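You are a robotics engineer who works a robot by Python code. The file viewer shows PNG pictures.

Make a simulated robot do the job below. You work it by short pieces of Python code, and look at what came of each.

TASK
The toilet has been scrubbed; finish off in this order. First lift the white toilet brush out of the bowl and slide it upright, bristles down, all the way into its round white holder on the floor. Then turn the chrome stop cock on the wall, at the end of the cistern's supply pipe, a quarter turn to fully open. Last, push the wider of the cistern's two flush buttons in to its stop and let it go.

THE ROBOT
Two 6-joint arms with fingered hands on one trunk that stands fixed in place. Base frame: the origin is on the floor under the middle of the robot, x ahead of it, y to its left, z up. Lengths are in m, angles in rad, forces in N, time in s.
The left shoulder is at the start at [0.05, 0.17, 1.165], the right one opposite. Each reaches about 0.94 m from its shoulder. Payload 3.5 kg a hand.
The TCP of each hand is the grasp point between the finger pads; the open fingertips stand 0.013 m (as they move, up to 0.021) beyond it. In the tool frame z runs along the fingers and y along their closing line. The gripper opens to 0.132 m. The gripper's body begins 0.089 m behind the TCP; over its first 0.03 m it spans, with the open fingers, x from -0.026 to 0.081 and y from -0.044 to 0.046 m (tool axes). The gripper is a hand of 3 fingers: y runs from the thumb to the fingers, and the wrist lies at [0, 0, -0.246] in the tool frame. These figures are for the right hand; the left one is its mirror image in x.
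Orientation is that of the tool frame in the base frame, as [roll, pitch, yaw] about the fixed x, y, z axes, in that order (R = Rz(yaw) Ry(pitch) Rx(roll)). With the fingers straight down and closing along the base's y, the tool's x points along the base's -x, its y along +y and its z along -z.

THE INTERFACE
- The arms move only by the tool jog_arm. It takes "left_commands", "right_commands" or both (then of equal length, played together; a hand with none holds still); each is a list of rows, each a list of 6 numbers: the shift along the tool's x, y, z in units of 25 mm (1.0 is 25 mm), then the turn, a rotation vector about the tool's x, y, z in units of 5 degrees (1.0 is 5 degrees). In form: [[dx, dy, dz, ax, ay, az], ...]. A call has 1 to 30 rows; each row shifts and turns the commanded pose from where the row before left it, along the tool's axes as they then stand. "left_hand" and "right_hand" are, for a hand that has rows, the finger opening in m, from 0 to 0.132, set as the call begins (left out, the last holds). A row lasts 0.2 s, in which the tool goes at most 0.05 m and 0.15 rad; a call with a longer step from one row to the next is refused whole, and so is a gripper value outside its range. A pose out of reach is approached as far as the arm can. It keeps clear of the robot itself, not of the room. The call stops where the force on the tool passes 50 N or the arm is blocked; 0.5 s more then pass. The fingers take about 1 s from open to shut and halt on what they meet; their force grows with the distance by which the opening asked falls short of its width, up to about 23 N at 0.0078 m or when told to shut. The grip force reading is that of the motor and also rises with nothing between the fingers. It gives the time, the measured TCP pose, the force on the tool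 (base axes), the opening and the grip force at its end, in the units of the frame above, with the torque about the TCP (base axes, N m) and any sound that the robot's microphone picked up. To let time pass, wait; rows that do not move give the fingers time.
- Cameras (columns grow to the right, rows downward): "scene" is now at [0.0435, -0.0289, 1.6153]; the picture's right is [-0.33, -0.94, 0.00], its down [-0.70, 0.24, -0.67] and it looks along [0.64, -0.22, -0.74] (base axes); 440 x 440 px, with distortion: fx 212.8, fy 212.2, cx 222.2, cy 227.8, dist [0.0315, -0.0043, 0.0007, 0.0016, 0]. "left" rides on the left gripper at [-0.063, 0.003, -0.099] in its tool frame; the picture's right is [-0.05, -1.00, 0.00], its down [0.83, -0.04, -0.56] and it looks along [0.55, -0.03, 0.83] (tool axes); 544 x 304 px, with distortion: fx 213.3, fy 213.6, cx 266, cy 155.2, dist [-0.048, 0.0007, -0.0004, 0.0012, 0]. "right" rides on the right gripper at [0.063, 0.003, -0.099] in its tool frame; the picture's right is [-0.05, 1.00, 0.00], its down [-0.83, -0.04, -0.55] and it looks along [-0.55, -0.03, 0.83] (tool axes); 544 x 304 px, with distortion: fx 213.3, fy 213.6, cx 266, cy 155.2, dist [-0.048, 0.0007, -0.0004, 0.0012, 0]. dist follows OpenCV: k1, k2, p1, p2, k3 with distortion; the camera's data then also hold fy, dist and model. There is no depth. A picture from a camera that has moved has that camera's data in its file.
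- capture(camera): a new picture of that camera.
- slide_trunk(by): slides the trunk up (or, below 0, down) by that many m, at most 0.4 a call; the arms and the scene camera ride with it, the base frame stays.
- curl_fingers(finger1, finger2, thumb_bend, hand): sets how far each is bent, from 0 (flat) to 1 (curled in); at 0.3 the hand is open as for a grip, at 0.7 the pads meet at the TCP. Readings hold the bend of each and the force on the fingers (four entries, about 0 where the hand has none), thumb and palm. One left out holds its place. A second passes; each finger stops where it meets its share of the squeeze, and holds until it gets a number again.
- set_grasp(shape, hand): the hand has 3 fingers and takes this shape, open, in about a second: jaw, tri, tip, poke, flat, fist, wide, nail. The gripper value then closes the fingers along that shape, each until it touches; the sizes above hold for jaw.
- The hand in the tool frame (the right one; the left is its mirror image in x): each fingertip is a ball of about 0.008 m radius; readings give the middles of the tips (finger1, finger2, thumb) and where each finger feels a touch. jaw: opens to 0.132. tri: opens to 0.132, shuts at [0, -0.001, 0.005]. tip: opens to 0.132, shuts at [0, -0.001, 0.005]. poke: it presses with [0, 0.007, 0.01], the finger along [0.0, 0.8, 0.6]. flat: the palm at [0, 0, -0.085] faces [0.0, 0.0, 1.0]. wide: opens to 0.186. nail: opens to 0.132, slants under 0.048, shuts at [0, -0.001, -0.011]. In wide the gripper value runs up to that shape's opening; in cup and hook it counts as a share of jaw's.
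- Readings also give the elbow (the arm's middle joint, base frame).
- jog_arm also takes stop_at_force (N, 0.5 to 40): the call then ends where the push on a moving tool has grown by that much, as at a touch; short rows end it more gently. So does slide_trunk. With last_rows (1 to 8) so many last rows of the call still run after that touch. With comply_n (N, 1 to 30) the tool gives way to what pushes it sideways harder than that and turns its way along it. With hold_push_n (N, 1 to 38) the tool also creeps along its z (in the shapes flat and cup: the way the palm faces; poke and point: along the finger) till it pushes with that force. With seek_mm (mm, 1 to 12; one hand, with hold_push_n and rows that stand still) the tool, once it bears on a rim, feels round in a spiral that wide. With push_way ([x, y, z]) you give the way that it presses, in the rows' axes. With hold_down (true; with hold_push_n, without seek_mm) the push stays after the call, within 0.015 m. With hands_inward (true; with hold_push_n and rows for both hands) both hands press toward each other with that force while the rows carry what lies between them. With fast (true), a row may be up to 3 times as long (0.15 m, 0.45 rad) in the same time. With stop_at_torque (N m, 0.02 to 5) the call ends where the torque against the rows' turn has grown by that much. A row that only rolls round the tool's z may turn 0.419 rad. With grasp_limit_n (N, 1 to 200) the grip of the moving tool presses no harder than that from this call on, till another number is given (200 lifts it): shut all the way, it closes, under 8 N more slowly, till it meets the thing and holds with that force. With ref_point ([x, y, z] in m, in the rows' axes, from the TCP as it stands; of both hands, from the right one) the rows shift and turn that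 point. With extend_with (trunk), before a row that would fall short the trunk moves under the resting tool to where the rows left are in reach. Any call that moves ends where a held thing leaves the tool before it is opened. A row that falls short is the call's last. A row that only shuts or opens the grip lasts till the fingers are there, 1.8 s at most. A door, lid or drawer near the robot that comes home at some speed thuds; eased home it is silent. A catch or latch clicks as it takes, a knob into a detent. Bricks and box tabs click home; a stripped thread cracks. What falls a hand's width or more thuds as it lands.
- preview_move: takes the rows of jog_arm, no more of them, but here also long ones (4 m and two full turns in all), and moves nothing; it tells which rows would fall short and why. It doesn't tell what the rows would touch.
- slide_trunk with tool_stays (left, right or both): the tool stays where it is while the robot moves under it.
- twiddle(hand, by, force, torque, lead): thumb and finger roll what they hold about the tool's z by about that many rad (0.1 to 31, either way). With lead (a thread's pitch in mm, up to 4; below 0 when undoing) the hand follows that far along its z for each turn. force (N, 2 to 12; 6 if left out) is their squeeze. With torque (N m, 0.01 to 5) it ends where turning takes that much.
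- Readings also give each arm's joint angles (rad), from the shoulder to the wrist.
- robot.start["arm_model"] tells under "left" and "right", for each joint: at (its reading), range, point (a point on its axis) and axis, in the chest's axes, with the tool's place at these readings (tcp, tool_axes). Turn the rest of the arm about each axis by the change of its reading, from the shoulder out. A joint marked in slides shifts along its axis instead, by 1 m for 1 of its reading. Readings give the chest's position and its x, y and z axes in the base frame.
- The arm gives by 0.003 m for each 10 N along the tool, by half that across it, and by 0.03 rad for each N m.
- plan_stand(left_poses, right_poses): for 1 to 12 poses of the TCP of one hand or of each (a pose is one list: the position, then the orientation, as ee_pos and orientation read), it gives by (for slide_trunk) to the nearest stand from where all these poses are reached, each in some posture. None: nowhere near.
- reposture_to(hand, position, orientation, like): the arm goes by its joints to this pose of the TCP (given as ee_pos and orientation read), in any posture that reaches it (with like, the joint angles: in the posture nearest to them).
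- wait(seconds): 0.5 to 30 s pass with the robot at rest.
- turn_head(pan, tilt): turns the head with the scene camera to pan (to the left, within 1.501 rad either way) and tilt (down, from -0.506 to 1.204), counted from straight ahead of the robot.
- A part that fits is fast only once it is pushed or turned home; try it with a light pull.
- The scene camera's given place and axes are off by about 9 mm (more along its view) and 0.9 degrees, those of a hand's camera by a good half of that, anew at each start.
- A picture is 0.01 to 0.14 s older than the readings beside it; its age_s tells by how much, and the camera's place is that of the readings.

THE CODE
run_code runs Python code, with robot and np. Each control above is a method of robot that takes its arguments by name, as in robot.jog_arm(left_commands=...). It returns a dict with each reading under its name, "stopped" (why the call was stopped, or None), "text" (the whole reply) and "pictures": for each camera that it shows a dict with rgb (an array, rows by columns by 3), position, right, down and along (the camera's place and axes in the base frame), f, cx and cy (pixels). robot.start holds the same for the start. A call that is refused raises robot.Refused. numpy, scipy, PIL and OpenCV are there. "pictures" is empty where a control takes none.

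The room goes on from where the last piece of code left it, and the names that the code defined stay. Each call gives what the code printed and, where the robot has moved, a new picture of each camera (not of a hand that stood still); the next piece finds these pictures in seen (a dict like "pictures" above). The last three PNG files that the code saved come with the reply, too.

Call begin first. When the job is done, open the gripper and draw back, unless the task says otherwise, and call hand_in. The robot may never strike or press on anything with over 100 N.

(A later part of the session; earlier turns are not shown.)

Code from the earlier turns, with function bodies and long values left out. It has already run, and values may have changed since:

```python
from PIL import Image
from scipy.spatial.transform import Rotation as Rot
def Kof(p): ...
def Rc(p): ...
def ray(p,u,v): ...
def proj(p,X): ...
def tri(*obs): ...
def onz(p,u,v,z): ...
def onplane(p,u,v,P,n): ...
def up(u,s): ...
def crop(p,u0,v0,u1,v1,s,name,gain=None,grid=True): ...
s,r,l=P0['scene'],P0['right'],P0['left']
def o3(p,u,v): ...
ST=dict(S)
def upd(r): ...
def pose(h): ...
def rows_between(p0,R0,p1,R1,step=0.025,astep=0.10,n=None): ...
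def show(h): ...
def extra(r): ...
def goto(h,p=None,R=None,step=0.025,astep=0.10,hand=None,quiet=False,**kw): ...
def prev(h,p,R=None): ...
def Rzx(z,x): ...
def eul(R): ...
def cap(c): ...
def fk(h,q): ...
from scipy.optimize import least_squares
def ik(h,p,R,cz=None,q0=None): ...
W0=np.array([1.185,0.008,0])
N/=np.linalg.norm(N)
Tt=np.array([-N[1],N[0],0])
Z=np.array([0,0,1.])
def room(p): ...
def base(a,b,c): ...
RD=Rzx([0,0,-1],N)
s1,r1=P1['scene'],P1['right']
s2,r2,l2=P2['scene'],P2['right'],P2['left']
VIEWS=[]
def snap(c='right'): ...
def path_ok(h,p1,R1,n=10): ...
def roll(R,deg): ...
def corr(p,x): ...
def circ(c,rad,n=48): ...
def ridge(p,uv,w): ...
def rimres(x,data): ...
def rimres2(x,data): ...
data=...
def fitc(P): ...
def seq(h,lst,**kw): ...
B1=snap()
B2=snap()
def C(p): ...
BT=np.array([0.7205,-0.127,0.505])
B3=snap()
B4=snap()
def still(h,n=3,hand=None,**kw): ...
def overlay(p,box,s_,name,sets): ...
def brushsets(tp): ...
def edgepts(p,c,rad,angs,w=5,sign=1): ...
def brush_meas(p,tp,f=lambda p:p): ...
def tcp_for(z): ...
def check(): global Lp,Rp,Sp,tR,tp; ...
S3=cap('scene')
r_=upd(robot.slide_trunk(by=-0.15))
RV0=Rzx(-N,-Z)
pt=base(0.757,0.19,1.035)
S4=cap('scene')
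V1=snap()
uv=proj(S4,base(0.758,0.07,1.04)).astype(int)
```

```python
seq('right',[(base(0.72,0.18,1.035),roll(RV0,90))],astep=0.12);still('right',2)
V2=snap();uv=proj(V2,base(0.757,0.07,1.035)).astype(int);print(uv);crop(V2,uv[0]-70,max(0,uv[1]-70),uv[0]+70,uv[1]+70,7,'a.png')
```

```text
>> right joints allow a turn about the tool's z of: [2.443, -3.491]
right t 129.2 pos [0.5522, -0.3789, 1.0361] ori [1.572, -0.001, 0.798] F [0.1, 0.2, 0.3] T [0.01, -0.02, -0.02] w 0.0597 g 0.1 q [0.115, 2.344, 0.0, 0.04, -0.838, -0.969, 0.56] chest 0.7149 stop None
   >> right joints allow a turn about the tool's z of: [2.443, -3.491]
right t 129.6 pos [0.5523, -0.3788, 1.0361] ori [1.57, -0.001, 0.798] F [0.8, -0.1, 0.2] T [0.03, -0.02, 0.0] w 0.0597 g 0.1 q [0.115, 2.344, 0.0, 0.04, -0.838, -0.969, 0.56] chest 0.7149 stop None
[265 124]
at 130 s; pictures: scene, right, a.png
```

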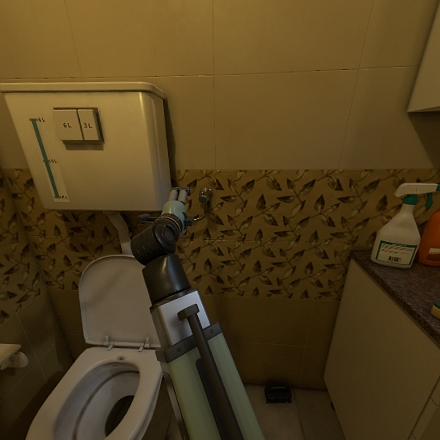

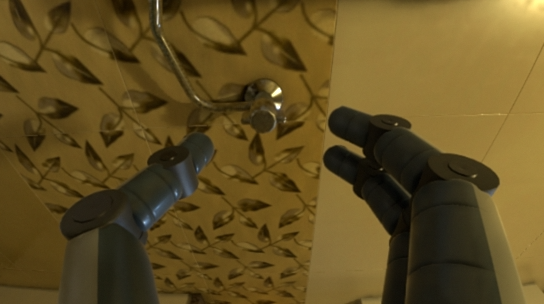

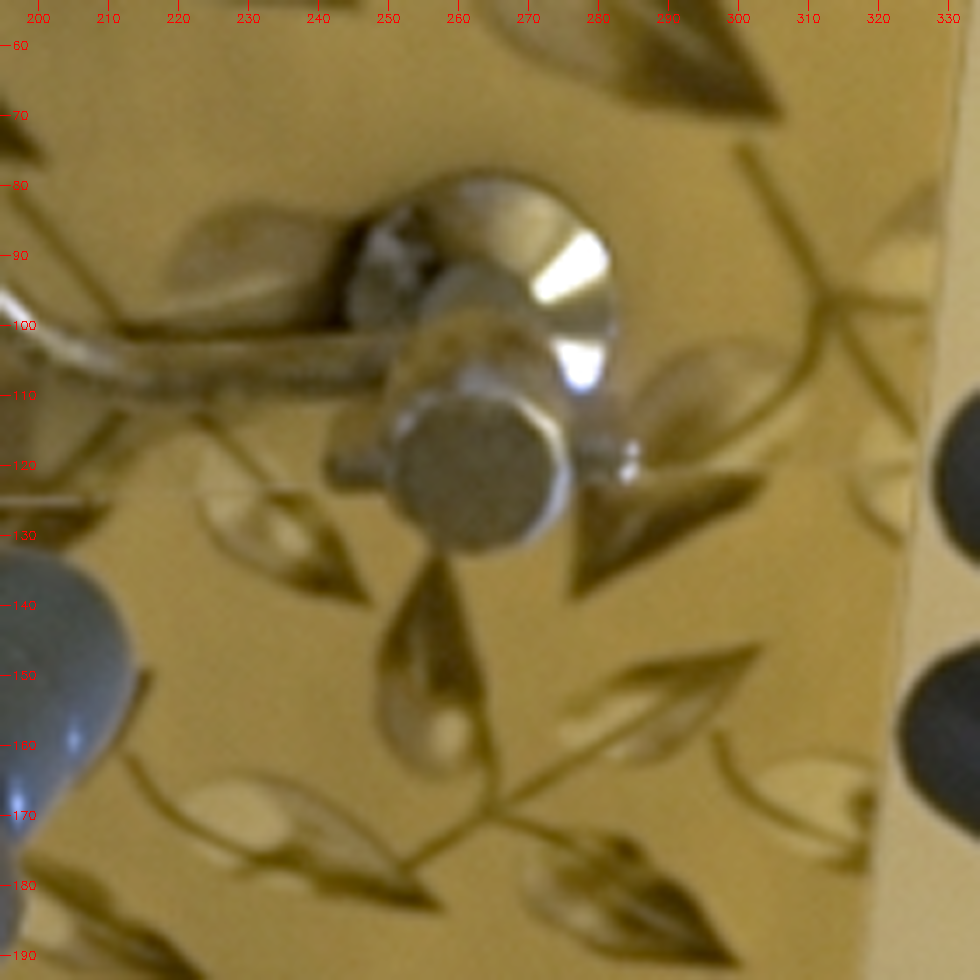

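```python
for f in (lambda p:p,C):
    X=tri((f(V1),272,80.7),(f(V2),262.7,120.8));print('face',room(X[0]),X[1])
    F=X[0]
    print(' flange',room(tri((f(V1),270.5,62),(f(V2),263.2,98))[0]))
    print(' wing top',room(tri((f(V1),272.5,102.3),(f(V2),285.5,120))[0]))
    print(' dia',np.linalg.norm(onplane(f(V2),249.7,120.8,F,N)-onplane(f(V2),275.8,120.8,F,N)))
    Pw=F+Tt*-0.0035
    print(' wing corners',[room(onplane(f(V2),u,v,Pw,Tt)) for u,v in [(241.5,118),(243,111),(283,110),(285.5,117)]])
# wall direction from the horizontal joint lines
for p,a,b in [(V1,(10,140),(320,123)),(S4,(170,169.5),(430,166))]:
    A=onplane(p,*a,W0,N);B=onplane(p,*b,W0,N);print(room(A),room(B))
p=VIEWS[5][1];print('floor line',room(onz(C(p),200,171,0)),room(onz(C(p),355,165.5,0)))
print('floor line', room(onz(C(r2),170,119.5,0)),room(onz(C(r2),330,112.5,0)))
```

```text
face [0.7544 0.0635 1.0314] [0.0011, 0.0011]
 flange [ 0.7558 -0.02    1.0293]
 wing top [0.755  0.0618 1.0559]
 dia 0.028596386914731035
 wing corners [array([0.7509, 0.0629, 1.0094]), array([0.7509, 0.0428, 1.0092]), array([0.7509, 0.0455, 1.0558]), array([0.7509, 0.0657, 1.0571])]
face [0.755  0.072  1.0316] [0.0002, 0.0002]
 flange [ 0.7565 -0.0089  1.0295]
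 wing top [0.7556 0.0702 1.0552]
 dia 0.02759805055631246
 wing corners [array([0.7515, 0.0699, 1.009 ]), array([0.7515, 0.0503, 1.0088]), array([0.7515, 0.0529, 1.0541]), array([0.7515, 0.0725, 1.0554])]
[ 1.2033 -0.      1.1131] [0.6845 0.     1.1115]
[0.6298 0.     1.1052] [ 1.4847 -0.      1.1179]
floor line [ 1.0134 -0.0118  0.    ] [ 0.6212 -0.0154  0.    ]
floor line [ 1.2225 -0.0121  0.    ] [ 0.4894 -0.017   0.    ]
at 130 s; pictures: none, as the robot has not moved
```

```python
seq('right',[(base(0.755,0.17,1.0315),RV0)],astep=0.12)
seq('right',[(base(0.755,0.105,1.0315),RV0)],step=0.01,stop_at_force=3);still('right',2)
V3=snap();crop(V3,180,40,360,200,6,'a.png');print(room(pose('right')[0]))
```

```text
>> right joints allow a turn about the tool's z of: [4.014, -1.92]
right t 133.0 pos [0.5342, -0.4138, 1.032] ori [1.159, 1.563, 0.387] F [-0.1, 0.5, -0.4] T [0.04, 0.01, 0.01] w 0.0597 g 0.1 q [0.229, 2.356, 0.0, 0.028, -0.707, -0.916, -1.087] chest 0.7149 stop None
   >> right joints allow a turn about the tool's z of: [4.014, -1.92]
right t 136.2 pos [0.5827, -0.4589, 1.0315] ori [0.275, 1.567, -0.501] F [0.2, -0.3, -0.2] T [0.0, 0.01, -0.03] w 0.0597 g 0.0 q [0.314, 2.271, 0.0, 0.07, -0.661, -0.815, -1.08] chest 0.7149 stop None
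   >> right joints allow a turn about the tool's z of: [4.014, -1.92]
right t 136.6 pos [0.5829, -0.4589, 1.0314] ori [0.281, 1.568, -0.5] F [0.1, -0.2, 0.5] T [0.0, 0.03, 0.0] w 0.0597 g 0.0 q [0.314, 2.271, 0.0, 0.07, -0.661, -0.815, -1.082] chest 0.7149 stop None
[0.7549 0.1031 1.0314]
at 137 s; pictures: scene, right, a.png
```

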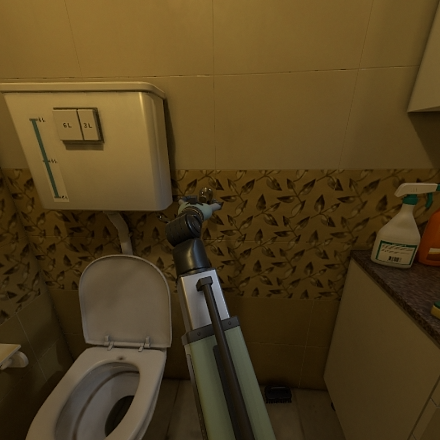

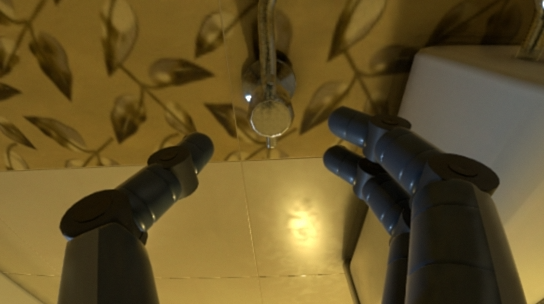

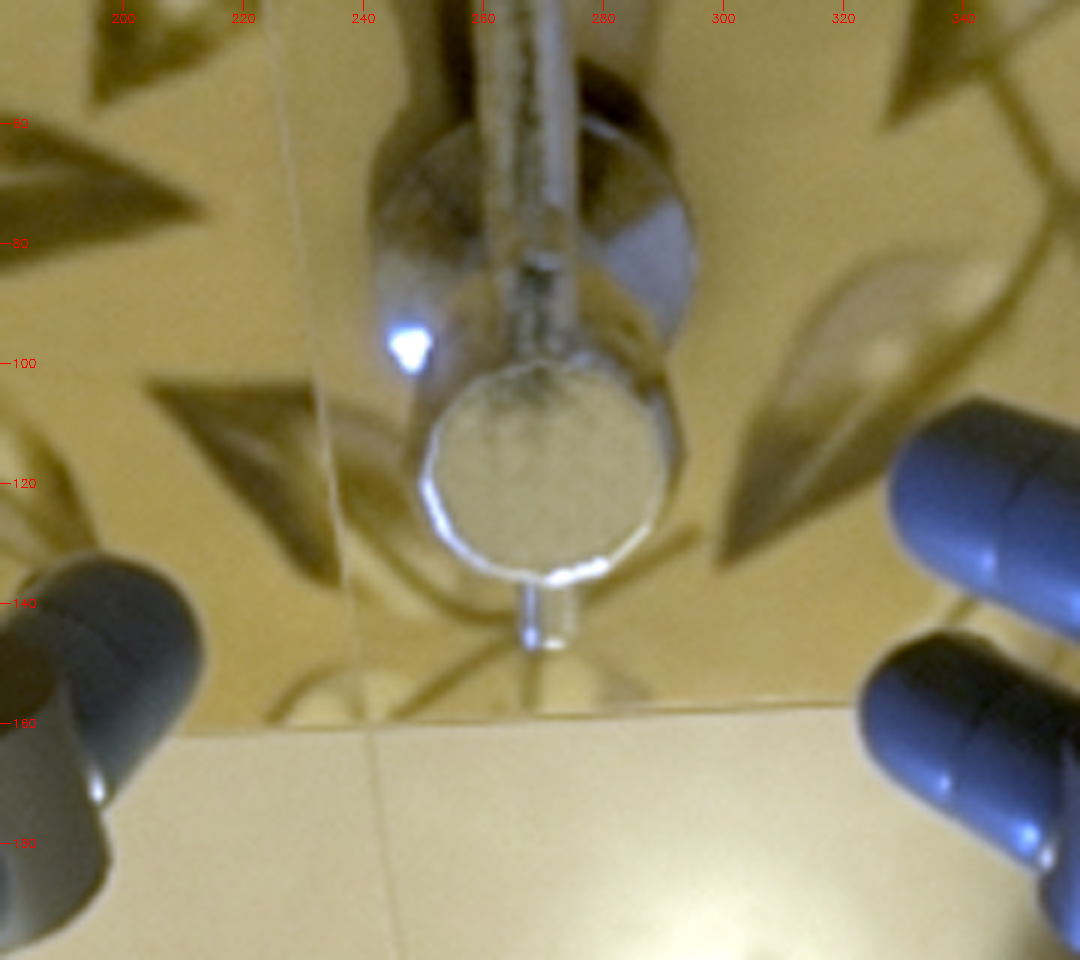

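```python
tp,tR=pose('right');print(ST['right_fingertips'])
tips_t=np.array(ST['right_fingertips']);tips_t[:,0]=[0.012,-0.012,0];tips_t[:,2]=[0.0055,0.0055,0.0045]
# nominal camera in the tool frame (mean of readings)
pc=np.mean([T[1].T@(p['position']-T[0]) for c,p,T in VIEWS],0);Rcm=Rot.from_matrix([T[1].T@Rc(p) for c,p,T in VIEWS]).mean().as_matrix()
TC=dict(V3);TC['position']=pc;TC['right'],TC['down'],TC['along']=Rcm.T;print(pc)
tip_uv=np.array([[343,121.5],[336.5,158.5],[198.5,147]])
tracks=[([(V1,272,80.7),(V2,262.7,120.8),(V3,270.3,118)],base(0.755,0.072,1.0316)),
        ([(B1,338.3,128.8),(B2,268.3,160.3),(B3,266.7,105.5),(B4,270.3,184.5)],BT),
        ([(p,*proj(p,np.r_[fitc(np.array([onz(p,u,v,0.142) for u,v in pts]))[:2],0.142])) for p,pts in data],np.array([0.446,-0.433,0.142]))]
def res(x):
    o=[x[:3]/0.003,x[3:6]/0.005,((proj(corr(TC,x[:6]),tips_t)-tip_uv)/2).ravel()]
    for i,(ob,_) in enumerate(tracks):
        X=x[6+3*i:9+3*i]
        for p,u,v in ob:
            d=np.linalg.norm(X-p['position']);o.append((proj(corr(p,x[:6]),X)-[u,v])/np.hypot(0.8,213*0.0008/d))
    return np.concatenate(o)
sol=least_squares(res,np.r_[np.zeros(6),np.concatenate([t[1] for t in tracks])],x_scale=0.003);x=sol.x
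print(x[:6],sol.cost);print(np.sqrt(np.diag(np.linalg.inv(sol.jac.T@sol.jac))));print(room(x[6:9]),x[9:]);print(proj(corr(TC,x[:6]),tips_t))
CX2=x[:6].copy();KF=x[6:9].copy();print('knob in tool',tR.T@(KF-tp))
```

```text
[[0.0124, 0.0374, 0.0049], [-0.0112, 0.0378, 0.006], [0.0003, -0.0395, 0.0041]]
[ 0.0625  0.0034 -0.0995]
[-0.002   0.      0.0047 -0.0013 -0.0003  0.0017] 6.499135539785446
[0.0007 0.0007 0.0015 0.0024 0.0027 0.0039 0.0018 0.0021 0.0009 0.0014
 0.0013 0.0027 0.0007 0.0007 0.0041]
[0.7553 0.0659 1.031 ] [ 0.7186 -0.1276  0.5016  0.4463 -0.4324  0.1325]
[[340.7239 120.3086]
 [335.681  158.4585]
 [198.4472 147.9488]]
knob in tool [ 0.0005 -0.0002  0.0372]
at 137 s; pictures: none, as the robot has not moved
```

```python
CX=CX2
goto('right',base(0.7553,0.060,1.031),RV0,step=0.005,stop_at_force=3);still('right',2)
tp,tR=pose('right');print('knob in tool',tR.T@(KF-tp))
V4=snap();crop(V4,180,60,360,220,5,'a.png')
print(tR.T@(onplane(C(V4),270,155,KF,N)-tp),proj(C(V4),KF))
```

```text
>> right joints allow a turn about the tool's z of: [4.014, -1.92]
right t 139.0 pos [0.6114, -0.4884, 1.0295] ori [-2.229, 1.559, -3.004] F [-0.1, -0.5, 0.3] T [0.02, -0.02, 0.01] w 0.0597 g 0.1 q [0.36, 2.225, 0.0, 0.099, -0.627, -0.764, -1.094] chest 0.7149 stop None
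   >> right joints allow a turn about the tool's z of: [4.014, -1.92]
right t 139.5 pos [0.6119, -0.4888, 1.0298] ori [-2.222, 1.56, -2.998] F [-0.3, 0.0, -0.2] T [0.0, 0.01, -0.03] w 0.0597 g 0.0 q [0.36, 2.225, 0.0, 0.101, -0.627, -0.764, -1.096] chest 0.7149 stop None
knob in tool [-0.0012  0.0006 -0.0045]
[-0.0012 -0.0001 -0.0045] [271.4827 154.7874]
at 140 s; pictures: scene, right, a.png
```

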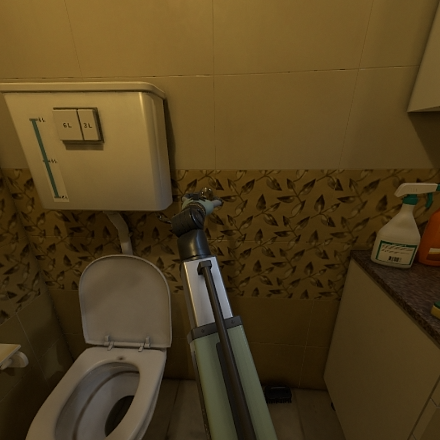

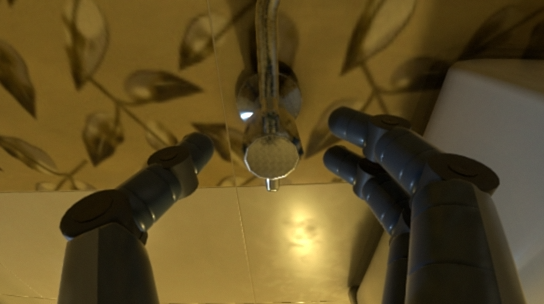

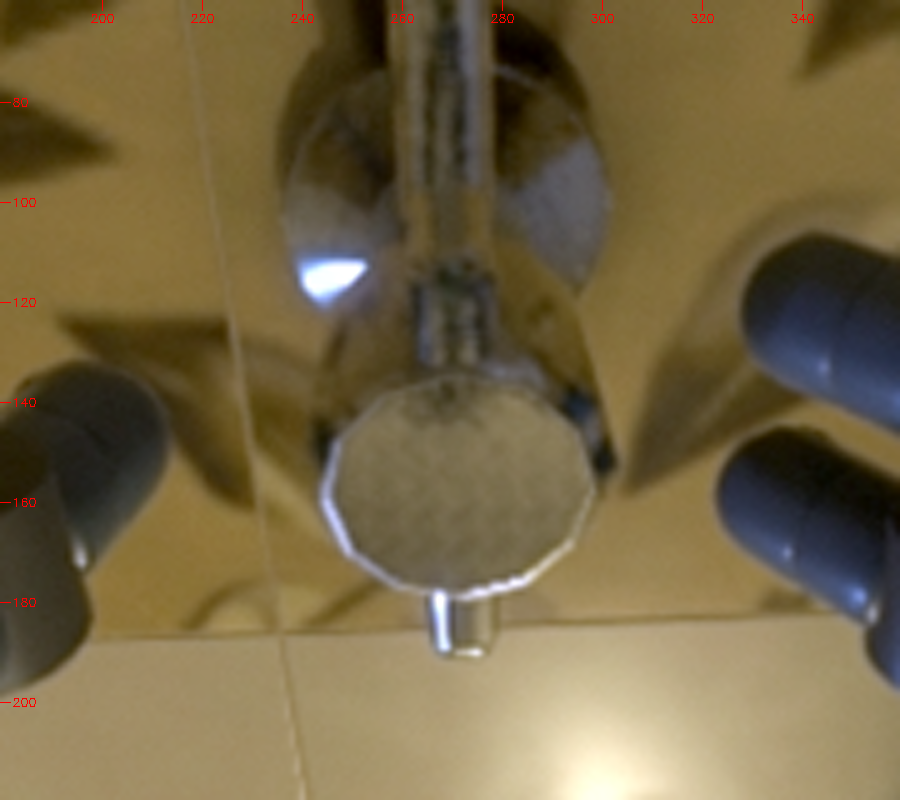

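```python
goto('right',base(0.7553,0.0585,1.031),RV0,step=0.002,stop_at_force=3);still('right',2)
r_=still('right',9,hand=0.0);print([l for l in r_['text'].split('\n') if l.startswith('right')])
tp,tR=pose('right');print('knob in tool',tR.T@(KF-tp))
V5=snap();crop(V5,180,60,360,220,5,'a.png')
```

```text
>> right joints allow a turn about the tool's z of: [4.014, -1.92]
right t 140.4 pos [0.6153, -0.4891, 1.0316] ori [0.689, 1.569, -0.08] F [0.9, -0.4, -0.3] T [-0.02, 0.01, 0.01] w 0.0597 g 0.1 q [0.365, 2.222, 0.0, 0.103, -0.616, -0.749, -1.093] chest 0.7149 stop None
   >> right joints allow a turn about the tool's z of: [4.014, -1.92]
right t 140.8 pos [0.6151, -0.4895, 1.0313] ori [0.607, 1.569, -0.161] F [-0.1, -0.2, 0.4] T [-0.02, -0.03, -0.03] w 0.0597 g 0.1 q [0.365, 2.222, 0.0, 0.103, -0.614, -0.747, -1.093] chest 0.7149 stop None
   >> right joints allow a turn about the tool's z of: [4.014, -1.92]
right t 144.4 pos [0.6146, -0.4924, 1.0321] ori [0.331, 1.57, -0.435] F [-0.6, -2.2, 1.1] T [-0.01, 0.0, 0.0] w 0.0228 g 23.0 q [0.367, 2.222, 0.0, 0.103, -0.614, -0.747, -1.094] chest 0.7149 stop None
['right_ee_pos: [0.6146, -0.4924, 1.0321]', 'right_orientation: [0.331, 1.57, -0.435]', 'right_wrist_force: [-0.6, -2.2, 1.1]', 'right_mean force: [-0.17, -1.4, 0.69]', 'right_torque: [-0.01, 0.0, 0.0]', 'right_gripper_width: 0.0228', 'right_grip_force: 23.0', 'right_shape: jaw', 'right_bend: [0.63, 0.64, 0.63]', 'right_finger forces: [9.5, 10.1, 0.1, 0.1, 21.5, 0.1]', 'right_fingertips: [[0.0127, 0.0199, 0.0047], [-0.0117, 0.0176, 0.0051], [-0.0002, -0.0215, 0.0039]]', 'right_touch: [[0.0098, 0.0151, 0.0055], [-0.008, 0.0139, 0.0051], [0.0014, -0.0152, 0.0038]]', 'right_joint angles: [0.367, 2.222, 0.0, 0.103, -0.614, -0.747, -1.094]', 'right_elbow: [0.3665, -0.2922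, 0.9737]', "right joints allow a turn about the tool's z of: [4.014, -1.92]"]
knob in tool [ 0.0011  0.0014 -0.0089]
at 144 s; pictures: scene, right, a.png
```

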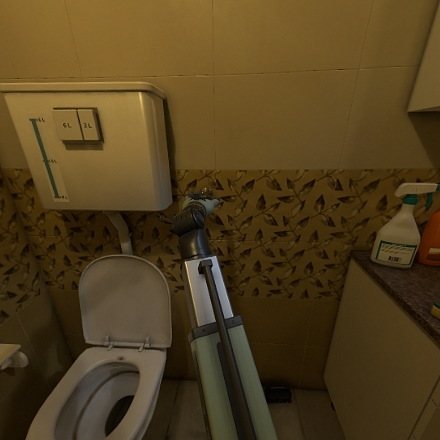

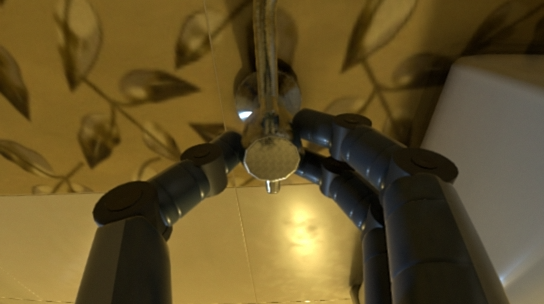

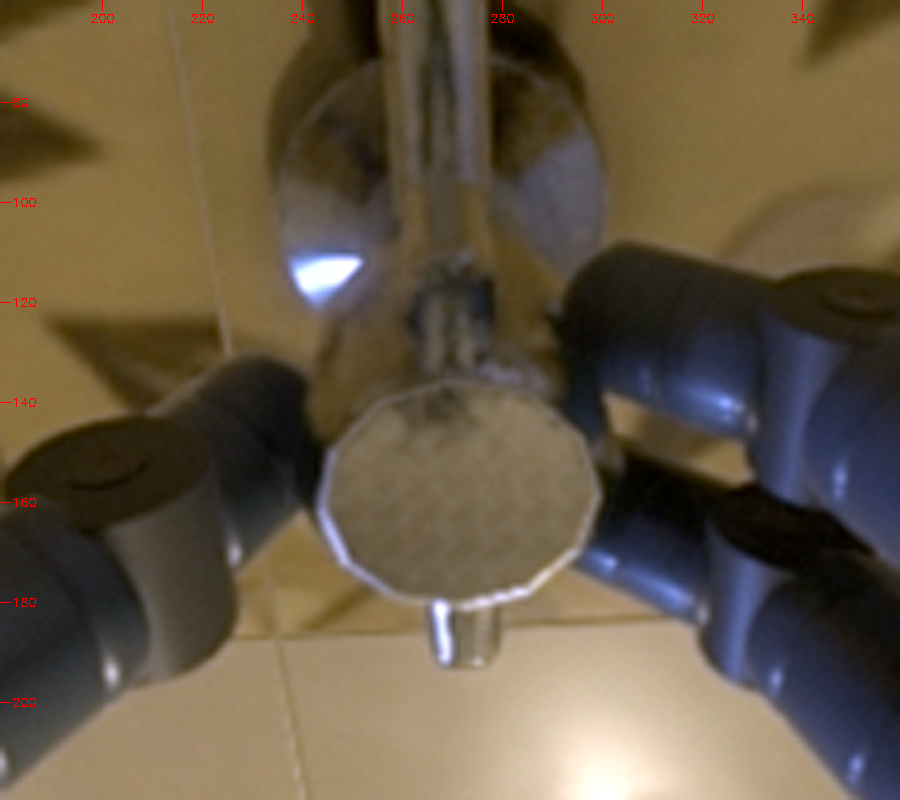

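```python
def turn(deg,n,tq=0.6):
    r=upd(robot.jog_arm(right_commands=[[0,0,0,0,0,deg/n/5]]*n+[[0]*6]*2,stop_at_torque=tq));extra(r);show('right')
    tp,tR=pose('right');print('  roll',np.degrees(Rot.from_matrix(RV0.T@tR).as_rotvec()),'torque(tool)',tR.T@r['right_torque'],'F(tool)',tR.T@r.get('right_mean force',r['right_wrist_force']),r['right_finger forces'],r.get('right_touch'))
    return r
turn(-15,6)
p=snap();crop(p,180,60,360,220,5,'a.png')
```

```text
>> right joints allow a turn about the tool's z of: [4.363, -1.571]
right t 146.2 pos [0.6151, -0.4921, 1.0323] ori [-1.558, 1.318, -2.331] F [-0.5, -0.5, 2.5] T [0.08, -0.09, 0.04] w 0.0228 g 23.1 q [0.365, 2.22, 0.0, 0.103, -0.618, -0.747, -1.346] chest 0.7149 stop None
  roll [ -0.1423  -0.2034 -14.4827] torque(tool) [-0.0362 -0.0182  0.1202] F(tool) [-2.5299 -2.7134  0.5856] [9.6, 12.0, 0.0, 0.0, 21.3, 0.0] [[0.009, 0.0144, 0.0048], [-0.0079, 0.0138, 0.0054], [0.0007, -0.0156, 0.0043]]
at 146 s; pictures: scene, right, a.png
```

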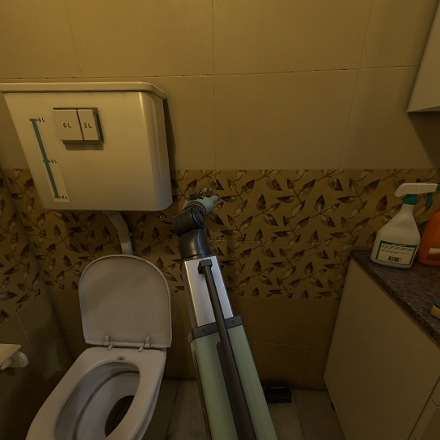

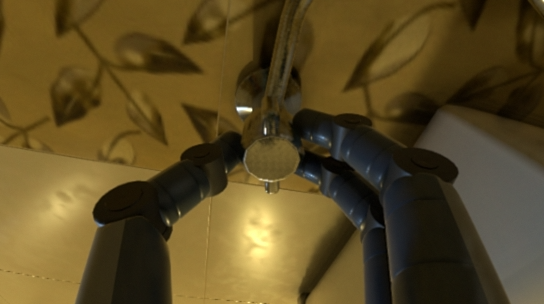

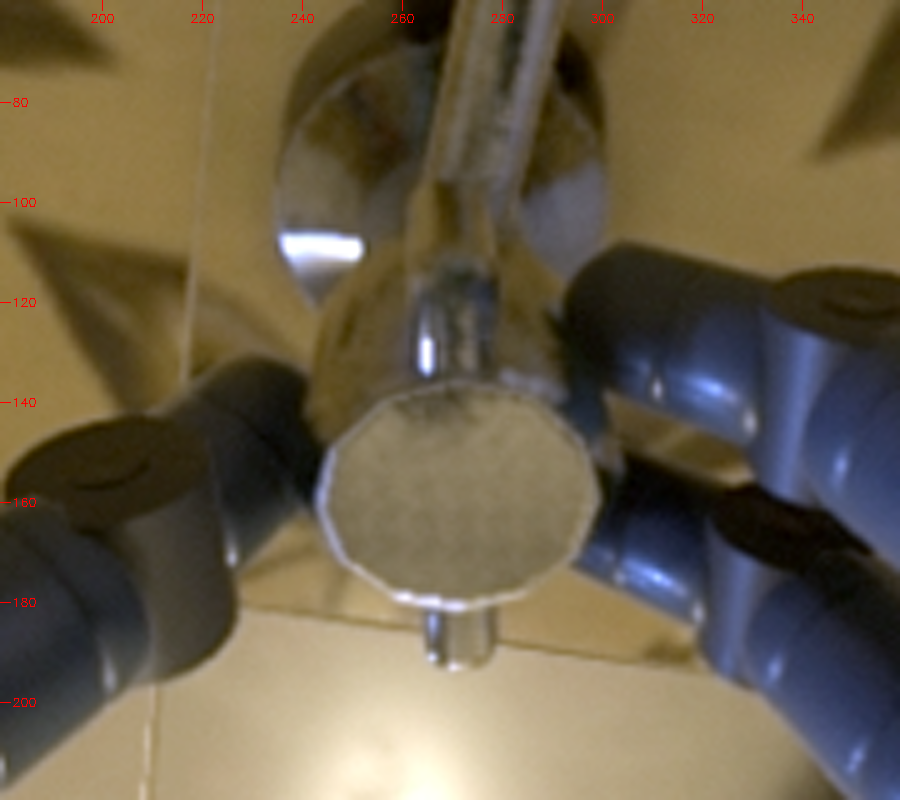

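```python
r_=turn(-35,10,0.35)
if not r_['stopped']: r_=turn(-33,10,0.35)
p=snap();crop(p,180,60,360,220,5,'a.png')
if not r_['stopped']: r_=turn(-15,15,0.22)
p=snap();crop(p,180,60,360,220,5,'b.png')
```

```text
>> right joints allow a turn about the tool's z of: [4.887, -1.047]
right t 148.7 pos [0.6162, -0.4894, 1.0325] ori [-1.566, 0.711, -2.336] F [2.3, -0.7, 1.0] T [0.11, -0.04, 0.05] w 0.0228 g 23.1 q [0.363, 2.22, 0.0, 0.103, -0.618, -0.745, -1.951] chest 0.7149 stop None
  roll [ -0.2953  -0.3717 -49.2614] torque(tool) [-0.0685 -0.0065  0.1071] F(tool) [-2.3481 -0.9228  2.3196] [11.0, 11.9, 0.1, 0.1, 21.0, 0.1] [[0.0085, 0.015, 0.0052], [-0.0076, 0.0141, 0.0055], [0.0007, -0.0146, 0.0033]]
   >> right joints allow a turn about the tool's z of: [5.411, -0.349]
right t 151.2 pos [0.6168, -0.4891, 1.0314] ori [-1.573, 0.133, -2.345] F [3.0, 0.6, 0.3] T [0.13, -0.01, 0.0] w 0.0225 g 22.2 q [0.36, 2.22, 0.0, 0.105, -0.628, -0.756, -2.52] chest 0.7149 stop None
  roll [ -0.1646   0.0375 -82.3797] torque(tool) [-0.083   0.0109  0.1   ] F(tool) [-3.9179  0.3482  2.046 ] [11.1, 13.2, 0.0, 0.0, 21.3, 0.0] [[0.0093, 0.0156, 0.0057], [-0.0089, 0.0136, 0.0042], [0.0016, -0.0142, 0.004]]
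   >> right joints allow a turn about the tool's z of: [5.76, -0.175]
   >> stopped in row 13 (right hand): the torque grew by the amount asked; the commanded pose is now the measured one
right t 154.6 pos [0.6172, -0.489, 1.031] ori [-1.574, -0.07, -2.341] F [1.1, 1.4, -0.2] T [0.25, -0.1, -0.02] w 0.0226 g 22.7 q [0.36, 2.22, 0.0, 0.105, -0.623, -0.754, -2.73] chest 0.7149 stop stopped in row 13 (right hand): the torque grew by the amount asked; the commanded pose is now the measured one
  roll [ -0.3724  -0.0982 -94.0109] torque(tool) [-0.1034  0.012   0.2491] F(tool) [-1.7804  0.0762 -0.185 ] [11.4, 14.1, 0.0, 0.0, 21.4, 0.1] [[0.0094, 0.0147, 0.0044], [-0.0082, 0.013, 0.0057], [0.0002, -0.0147, 0.004]]
at 155 s; pictures: scene, right, a.png, b.png
```

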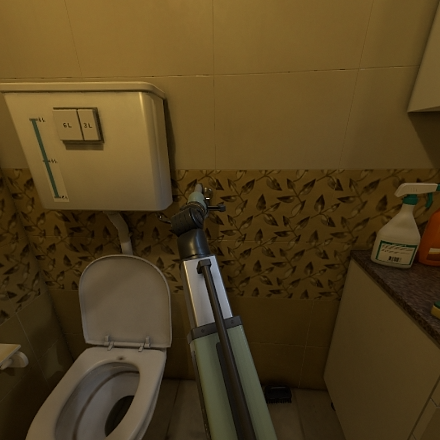

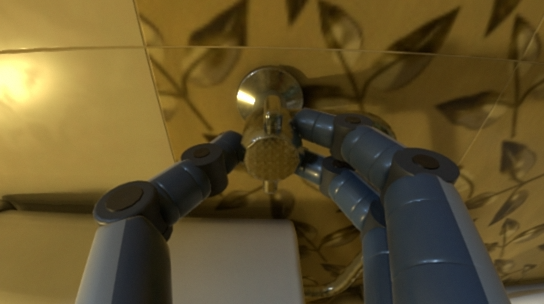

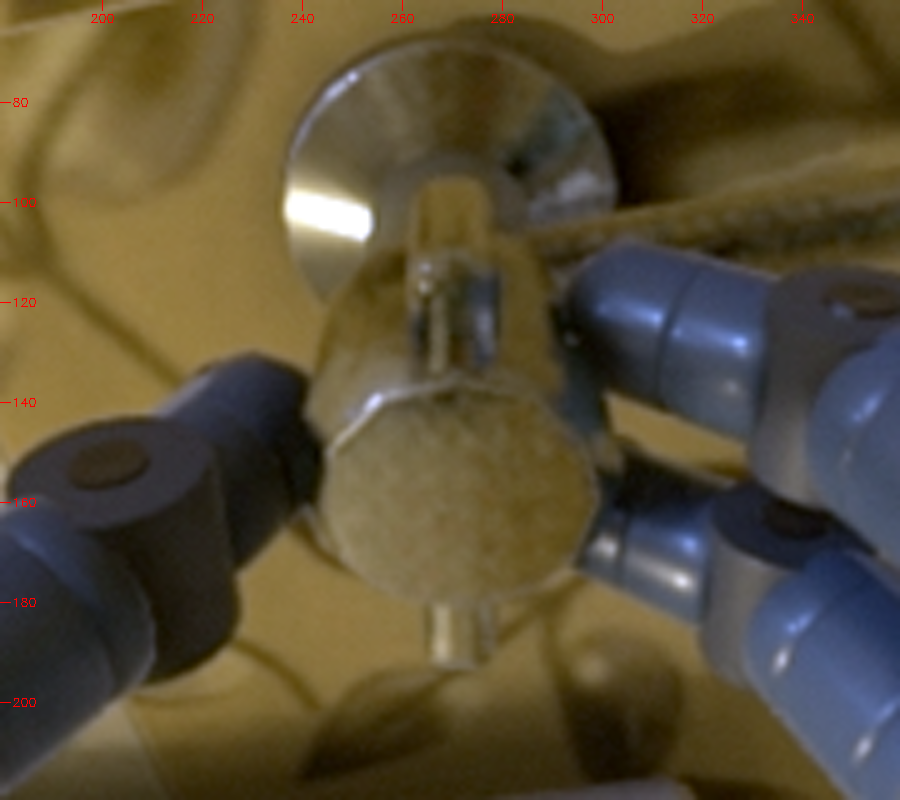

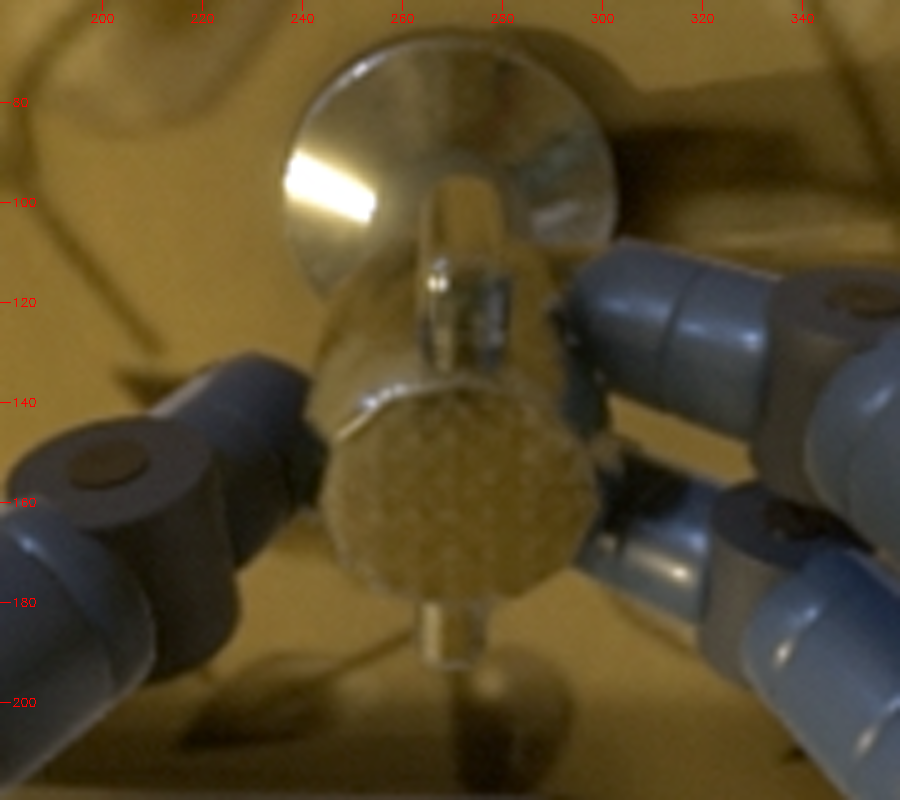

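```python
r_=still('right',6,hand=0.07)
goto('right',base(0.7553,0.13,1.031),step=0.008,stop_at_force=4)
V6=snap();crop(V6,200,30,340,170,6,'a.png')
Sp=cap('scene')
a=crop(S4,15,100,115,215,6,'b.png',gain=2.0);b=crop(Sp,15,100,115,215,6,'b.png',gain=2.0)
Image.fromarray(np.hstack([a,b])).save('b.png')
r_=upd(robot.wait(seconds=2));extra(r_)
```

```text
>> right joints allow a turn about the tool's z of: [5.76, -0.175]
right t 156.8 pos [0.617, -0.4892, 1.0311] ori [-1.57, -0.077, -2.342] F [0.1, 0.4, -0.6] T [0.02, 0.01, 0.02] w 0.0694 g 0.0 q [0.36, 2.22, 0.0, 0.103, -0.625, -0.752, -2.735] chest 0.7149 stop None
   >> right joints allow a turn about the tool's z of: [5.76, -0.175]
right t 160.2 pos [0.5641, -0.4414, 1.0284] ori [-1.57, -0.077, -2.342] F [0.2, -0.1, 0.1] T [-0.01, -0.02, -0.02] w 0.0694 g 0.0 q [0.284, 2.304, 0.0, 0.051, -0.668, -0.853, -2.742] chest 0.7149 stop None
at 162 s; pictures: scene, right, a.png, b.png
```

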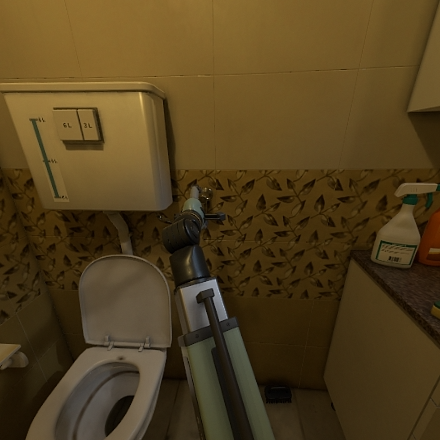

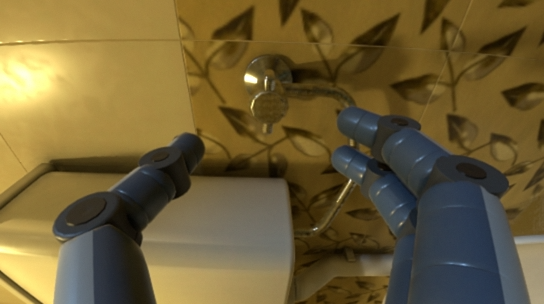

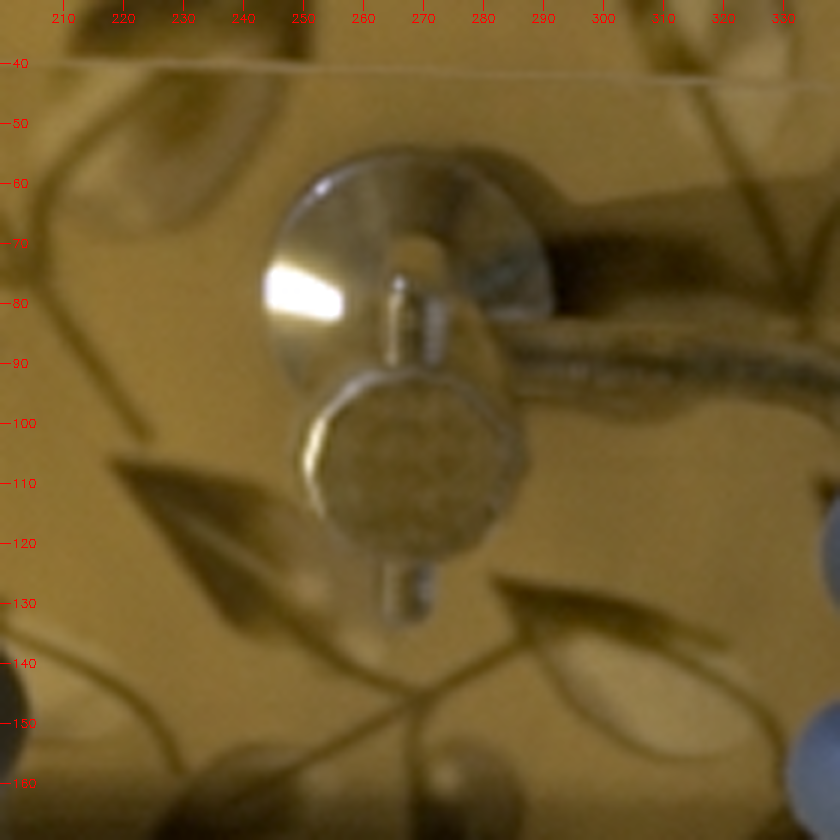

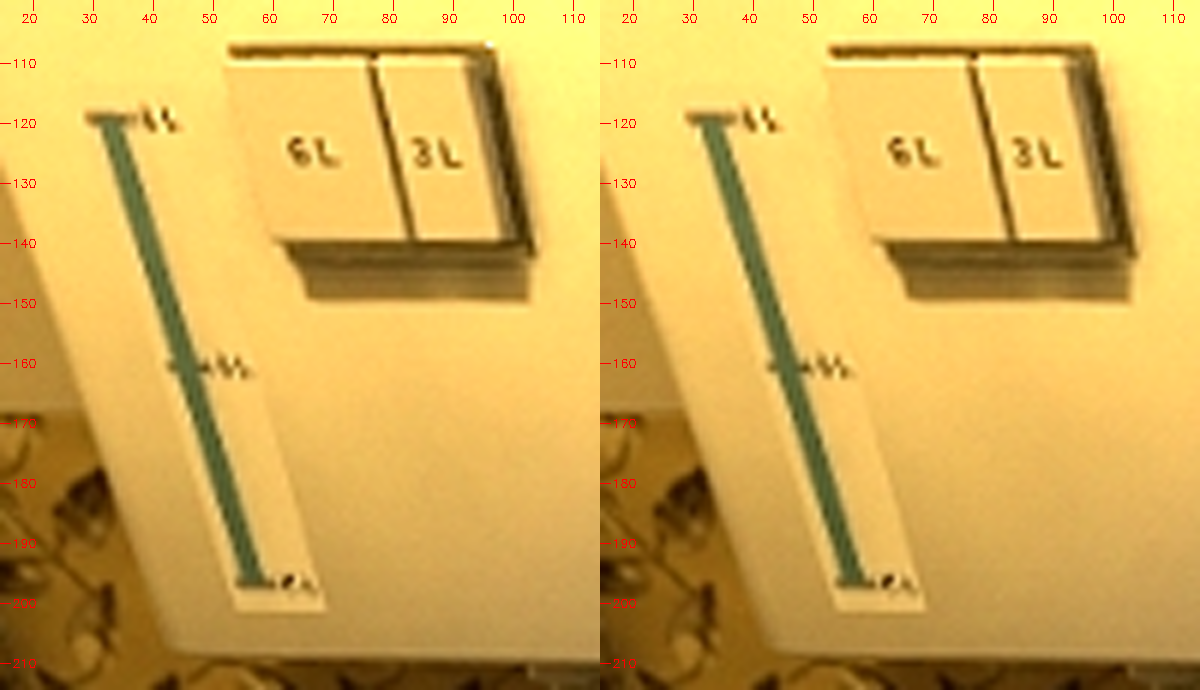

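```python
A=room(onplane(C(V6),268.7,78,KF-0.001*N,N));B=room(onplane(C(V6),266.7,132.5,KF-0.001*N,N));print(A,B,np.degrees(np.arctan2(A[2]-B[2],A[0]-B[0])))
A=room(onplane(C(V3),269,84,KF-0.001*N,N));B=room(onplane(C(V3),271,147,KF-0.001*N,N));print(A,B,np.degrees(np.arctan2(A[2]-B[2],A[0]-B[0])))
seq('right',[(base(0.755,0.185,1.031),RV0)],astep=0.12)
r_=upd(robot.slide_trunk(by=0.30,tool_stays='left'));extra(r_);show('left');show('right')
r_=upd(robot.set_grasp(shape='poke',hand='right'));print([l for l in r_['text'].split('\n') if l.startswith('right')])
upd(robot.turn_head(pan=-0.30,tilt=0.35))
```

```text
[0.7761 0.0649 1.0316] [0.731  0.0649 1.0319] -0.274080285493459
[0.7549 0.0649 1.0086] [0.7555 0.0649 1.0541] -90.77233992133081
   >> right joints allow a turn about the tool's z of: [4.014, -1.92]
right t 165.6 pos [0.5233, -0.4003, 1.0332] ori [-1.689, 1.569, -2.462] F [0.1, 0.2, -0.2] T [0.0, 0.0, 0.02] w 0.0695 g 0.0 q [0.192, 2.382, 0.0, 0.021, -0.735, -0.956, -1.093] chest 0.7149 stop None
left t 170.6 pos [0.499, 0.1705, 0.6392] ori [-3.139, 0.001, -1.824] F [0.0, -0.1, -1.3] T [0.01, -0.02, 0.02] w 0.1318 g 0.0 q [0.002, 1.292, 0.0, 0.047, -0.002, -1.288, 2.887] chest 1.0145 stop None
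right t 170.6 pos [0.5235, -0.4013, 1.3331] ori [-1.692, 1.567, -2.468] F [0.0, 0.2, 0.1] T [-0.01, 0.02, 0.02] w 0.0695 g 0.1 q [0.192, 2.382, 0.0, 0.021, -0.735, -0.958, -1.094] chest 1.0145 stop None
['right_ee_pos: [0.5234, -0.4012, 1.3336]', 'right_orientation: [-1.655, 1.567, -2.43]', 'right_wrist_force: [0.5, 0.8, 0.0]', 'right_torque: [0.0, 0.02, 0.02]', 'right_gripper_width: 0.0', 'right_grip_force: 0.0', 'right_shape: poke', 'right_bend: [0.73, 0.73, 1.0]', 'right_finger forces: [0.0, 0.0, 0.0, 0.0, 0.1, 0.1]', 'right_fingertips: [[0.0118, 0.0141, -0.0182], [-0.0114, 0.0136, -0.0172], [0.0005, 0.0266, -0.0141]]', 'right_joint angles: [0.192, 2.384, 0.0, 0.021, -0.735, -0.958, -1.096]', 'right_elbow: [0.2826, -0.214, 1.2598]']
at 173 s; pictures: scene, right
```

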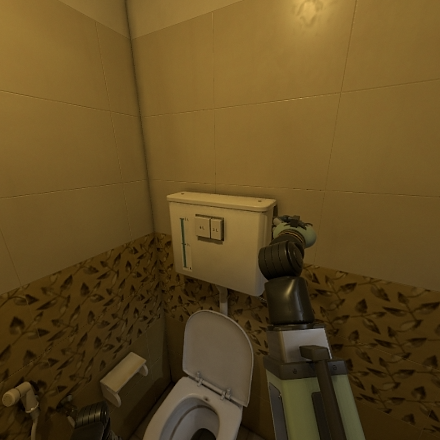

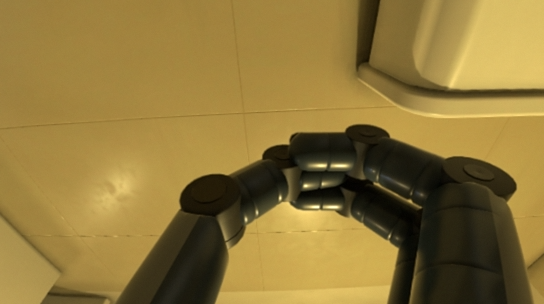

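```python
r_=upd(robot.wait(seconds=1.5));print([l for l in r_['text'].split('\n') if l.startswith('right')]);extra(r_)
p=cap('right');crop(p,160,90,440,260,4,'a.png')
Sp=cap('scene');crop(Sp,250,200,330,280,10,'b.png')
```

```text
['right_ee_pos: [0.5246, -0.3999, 1.3348]', 'right_orientation: [-1.656, 1.568, -2.429]', 'right_wrist_force: [0.2, 0.1, -0.1]', 'right_mean force: [0.1, 0.11, 0.08]', 'right_torque: [-0.03, -0.01, 0.01]', 'right_gripper_width: 0.0', 'right_grip_force: 0.1', 'right_shape: poke', 'right_bend: [0.73, 0.74, 1.0]', 'right_finger forces: [0.0, 0.1, 0.0, 0.1, 0.2, 0.0]', 'right_fingertips: [[0.0122, 0.0163, -0.0201], [-0.0127, 0.0148, -0.0201], [0.0002, 0.0264, -0.0164]]', 'right_joint angles: [0.192, 2.384, 0.0, 0.021, -0.735, -0.958, -1.096]', 'right_elbow: [0.2826, -0.214, 1.2598]']
at 175 s; pictures: scene, a.png, b.png
```

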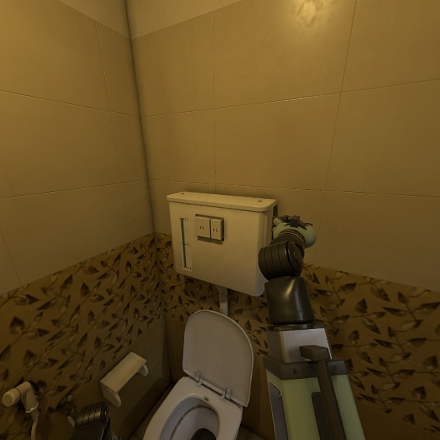

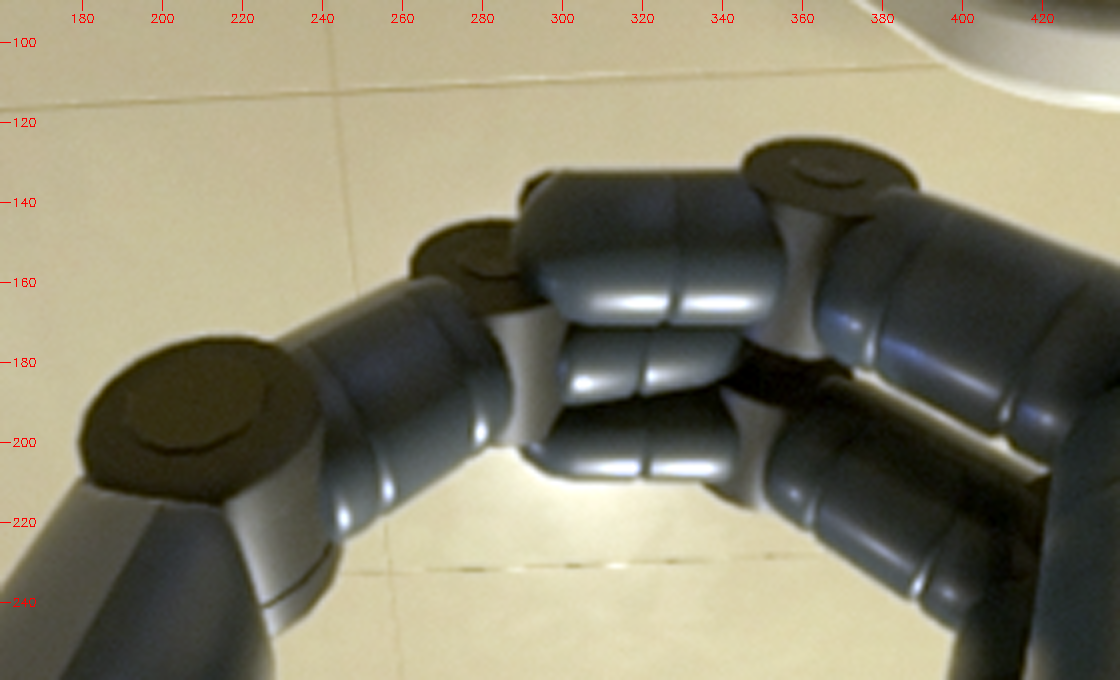

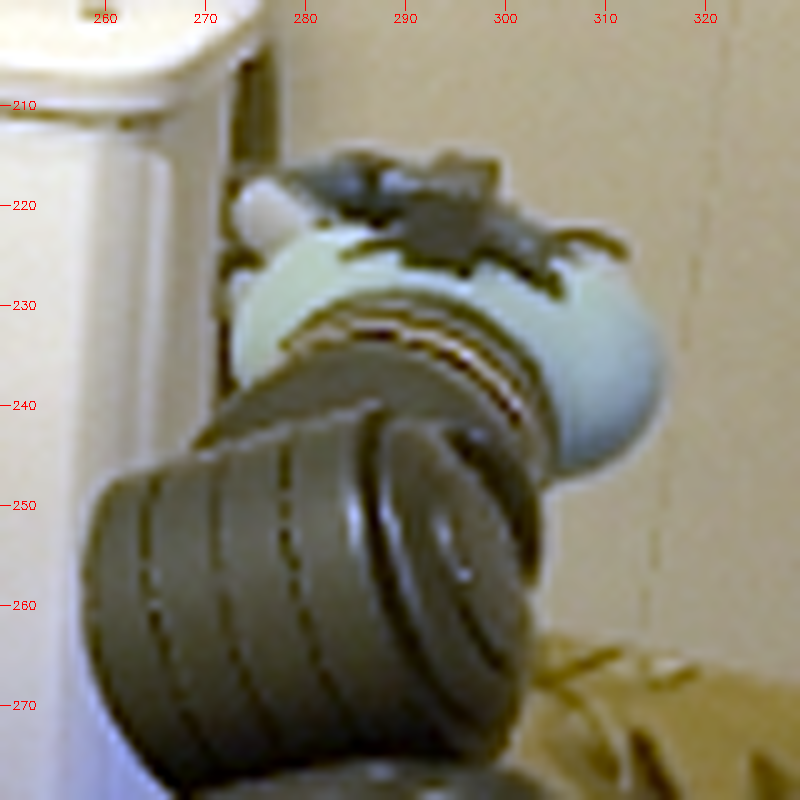

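```python
r_=upd(robot.set_grasp(shape='tip',hand='right'));print([l for l in r_['text'].split('\n') if l.startswith('right')])
r_=still('right',8,hand=0.0);print([l for l in r_['text'].split('\n') if l.startswith('right')])
p=cap('right');crop(p,160,90,440,260,4,'a.png')
```

```text
['right_ee_pos: [0.5246, -0.3999, 1.3348]', 'right_orientation: [-1.659, 1.566, -2.433]', 'right_wrist_force: [0.3, -0.7, 0.3]', 'right_torque: [-0.02, -0.01, 0.0]', 'right_gripper_width: 0.1314', 'right_grip_force: 0.0', 'right_shape: tip', 'right_bend: [0.31, 0.33, 0.3]', 'right_finger forces: [0.0, 0.0, 0.1, 0.0, 0.0, 0.0]', 'right_fingertips: [[0.012, 0.0717, 0.0065], [-0.0121, 0.0689, 0.0074], [0.0002, -0.0709, 0.0062]]', 'right_joint angles: [0.192, 2.384, 0.0, 0.021, -0.735, -0.958, -1.096]', 'right_elbow: [0.2826, -0.214, 1.2598]']
   >> right joints allow a turn about the tool's z of: [4.014, -1.92]
right t 182.2 pos [0.5246, -0.4, 1.3348] ori [-1.655, 1.567, -2.43] F [0.5, 0.5, -0.6] T [0.01, 0.0, 0.0] w 0.0 g 23.2 q [0.192, 2.384, 0.0, 0.021, -0.735, -0.958, -1.096] chest 1.0145 stop None
['right_ee_pos: [0.5246, -0.4, 1.3348]', 'right_orientation: [-1.655, 1.567, -2.43]', 'right_wrist_force: [0.5, 0.5, -0.6]', 'right_mean force: [-0.08, 0.02, 0.0]', 'right_torque: [0.01, 0.0, 0.0]', 'right_gripper_width: 0.0', 'right_grip_force: 23.2', 'right_shape: tip', 'right_bend: [0.73, 0.73, 0.72]', 'right_finger forces: [0.0, 0.0, 0.0, 0.0, 0.0, 0.0]', 'right_fingertips: [[0.0123, 0.0014, 0.0037], [-0.0119, 0.0014, 0.0033], [-0.0002, -0.0023, 0.0024]]', 'right_joint angles: [0.192, 2.384, 0.0, 0.021, -0.735, -0.958, -1.096]', 'right_elbow: [0.2826, -0.214, 1.2598]', "right joints allow a turn about the tool's z of: [4.014, -1.92]"]
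at 182 s; pictures: scene, a.png
```

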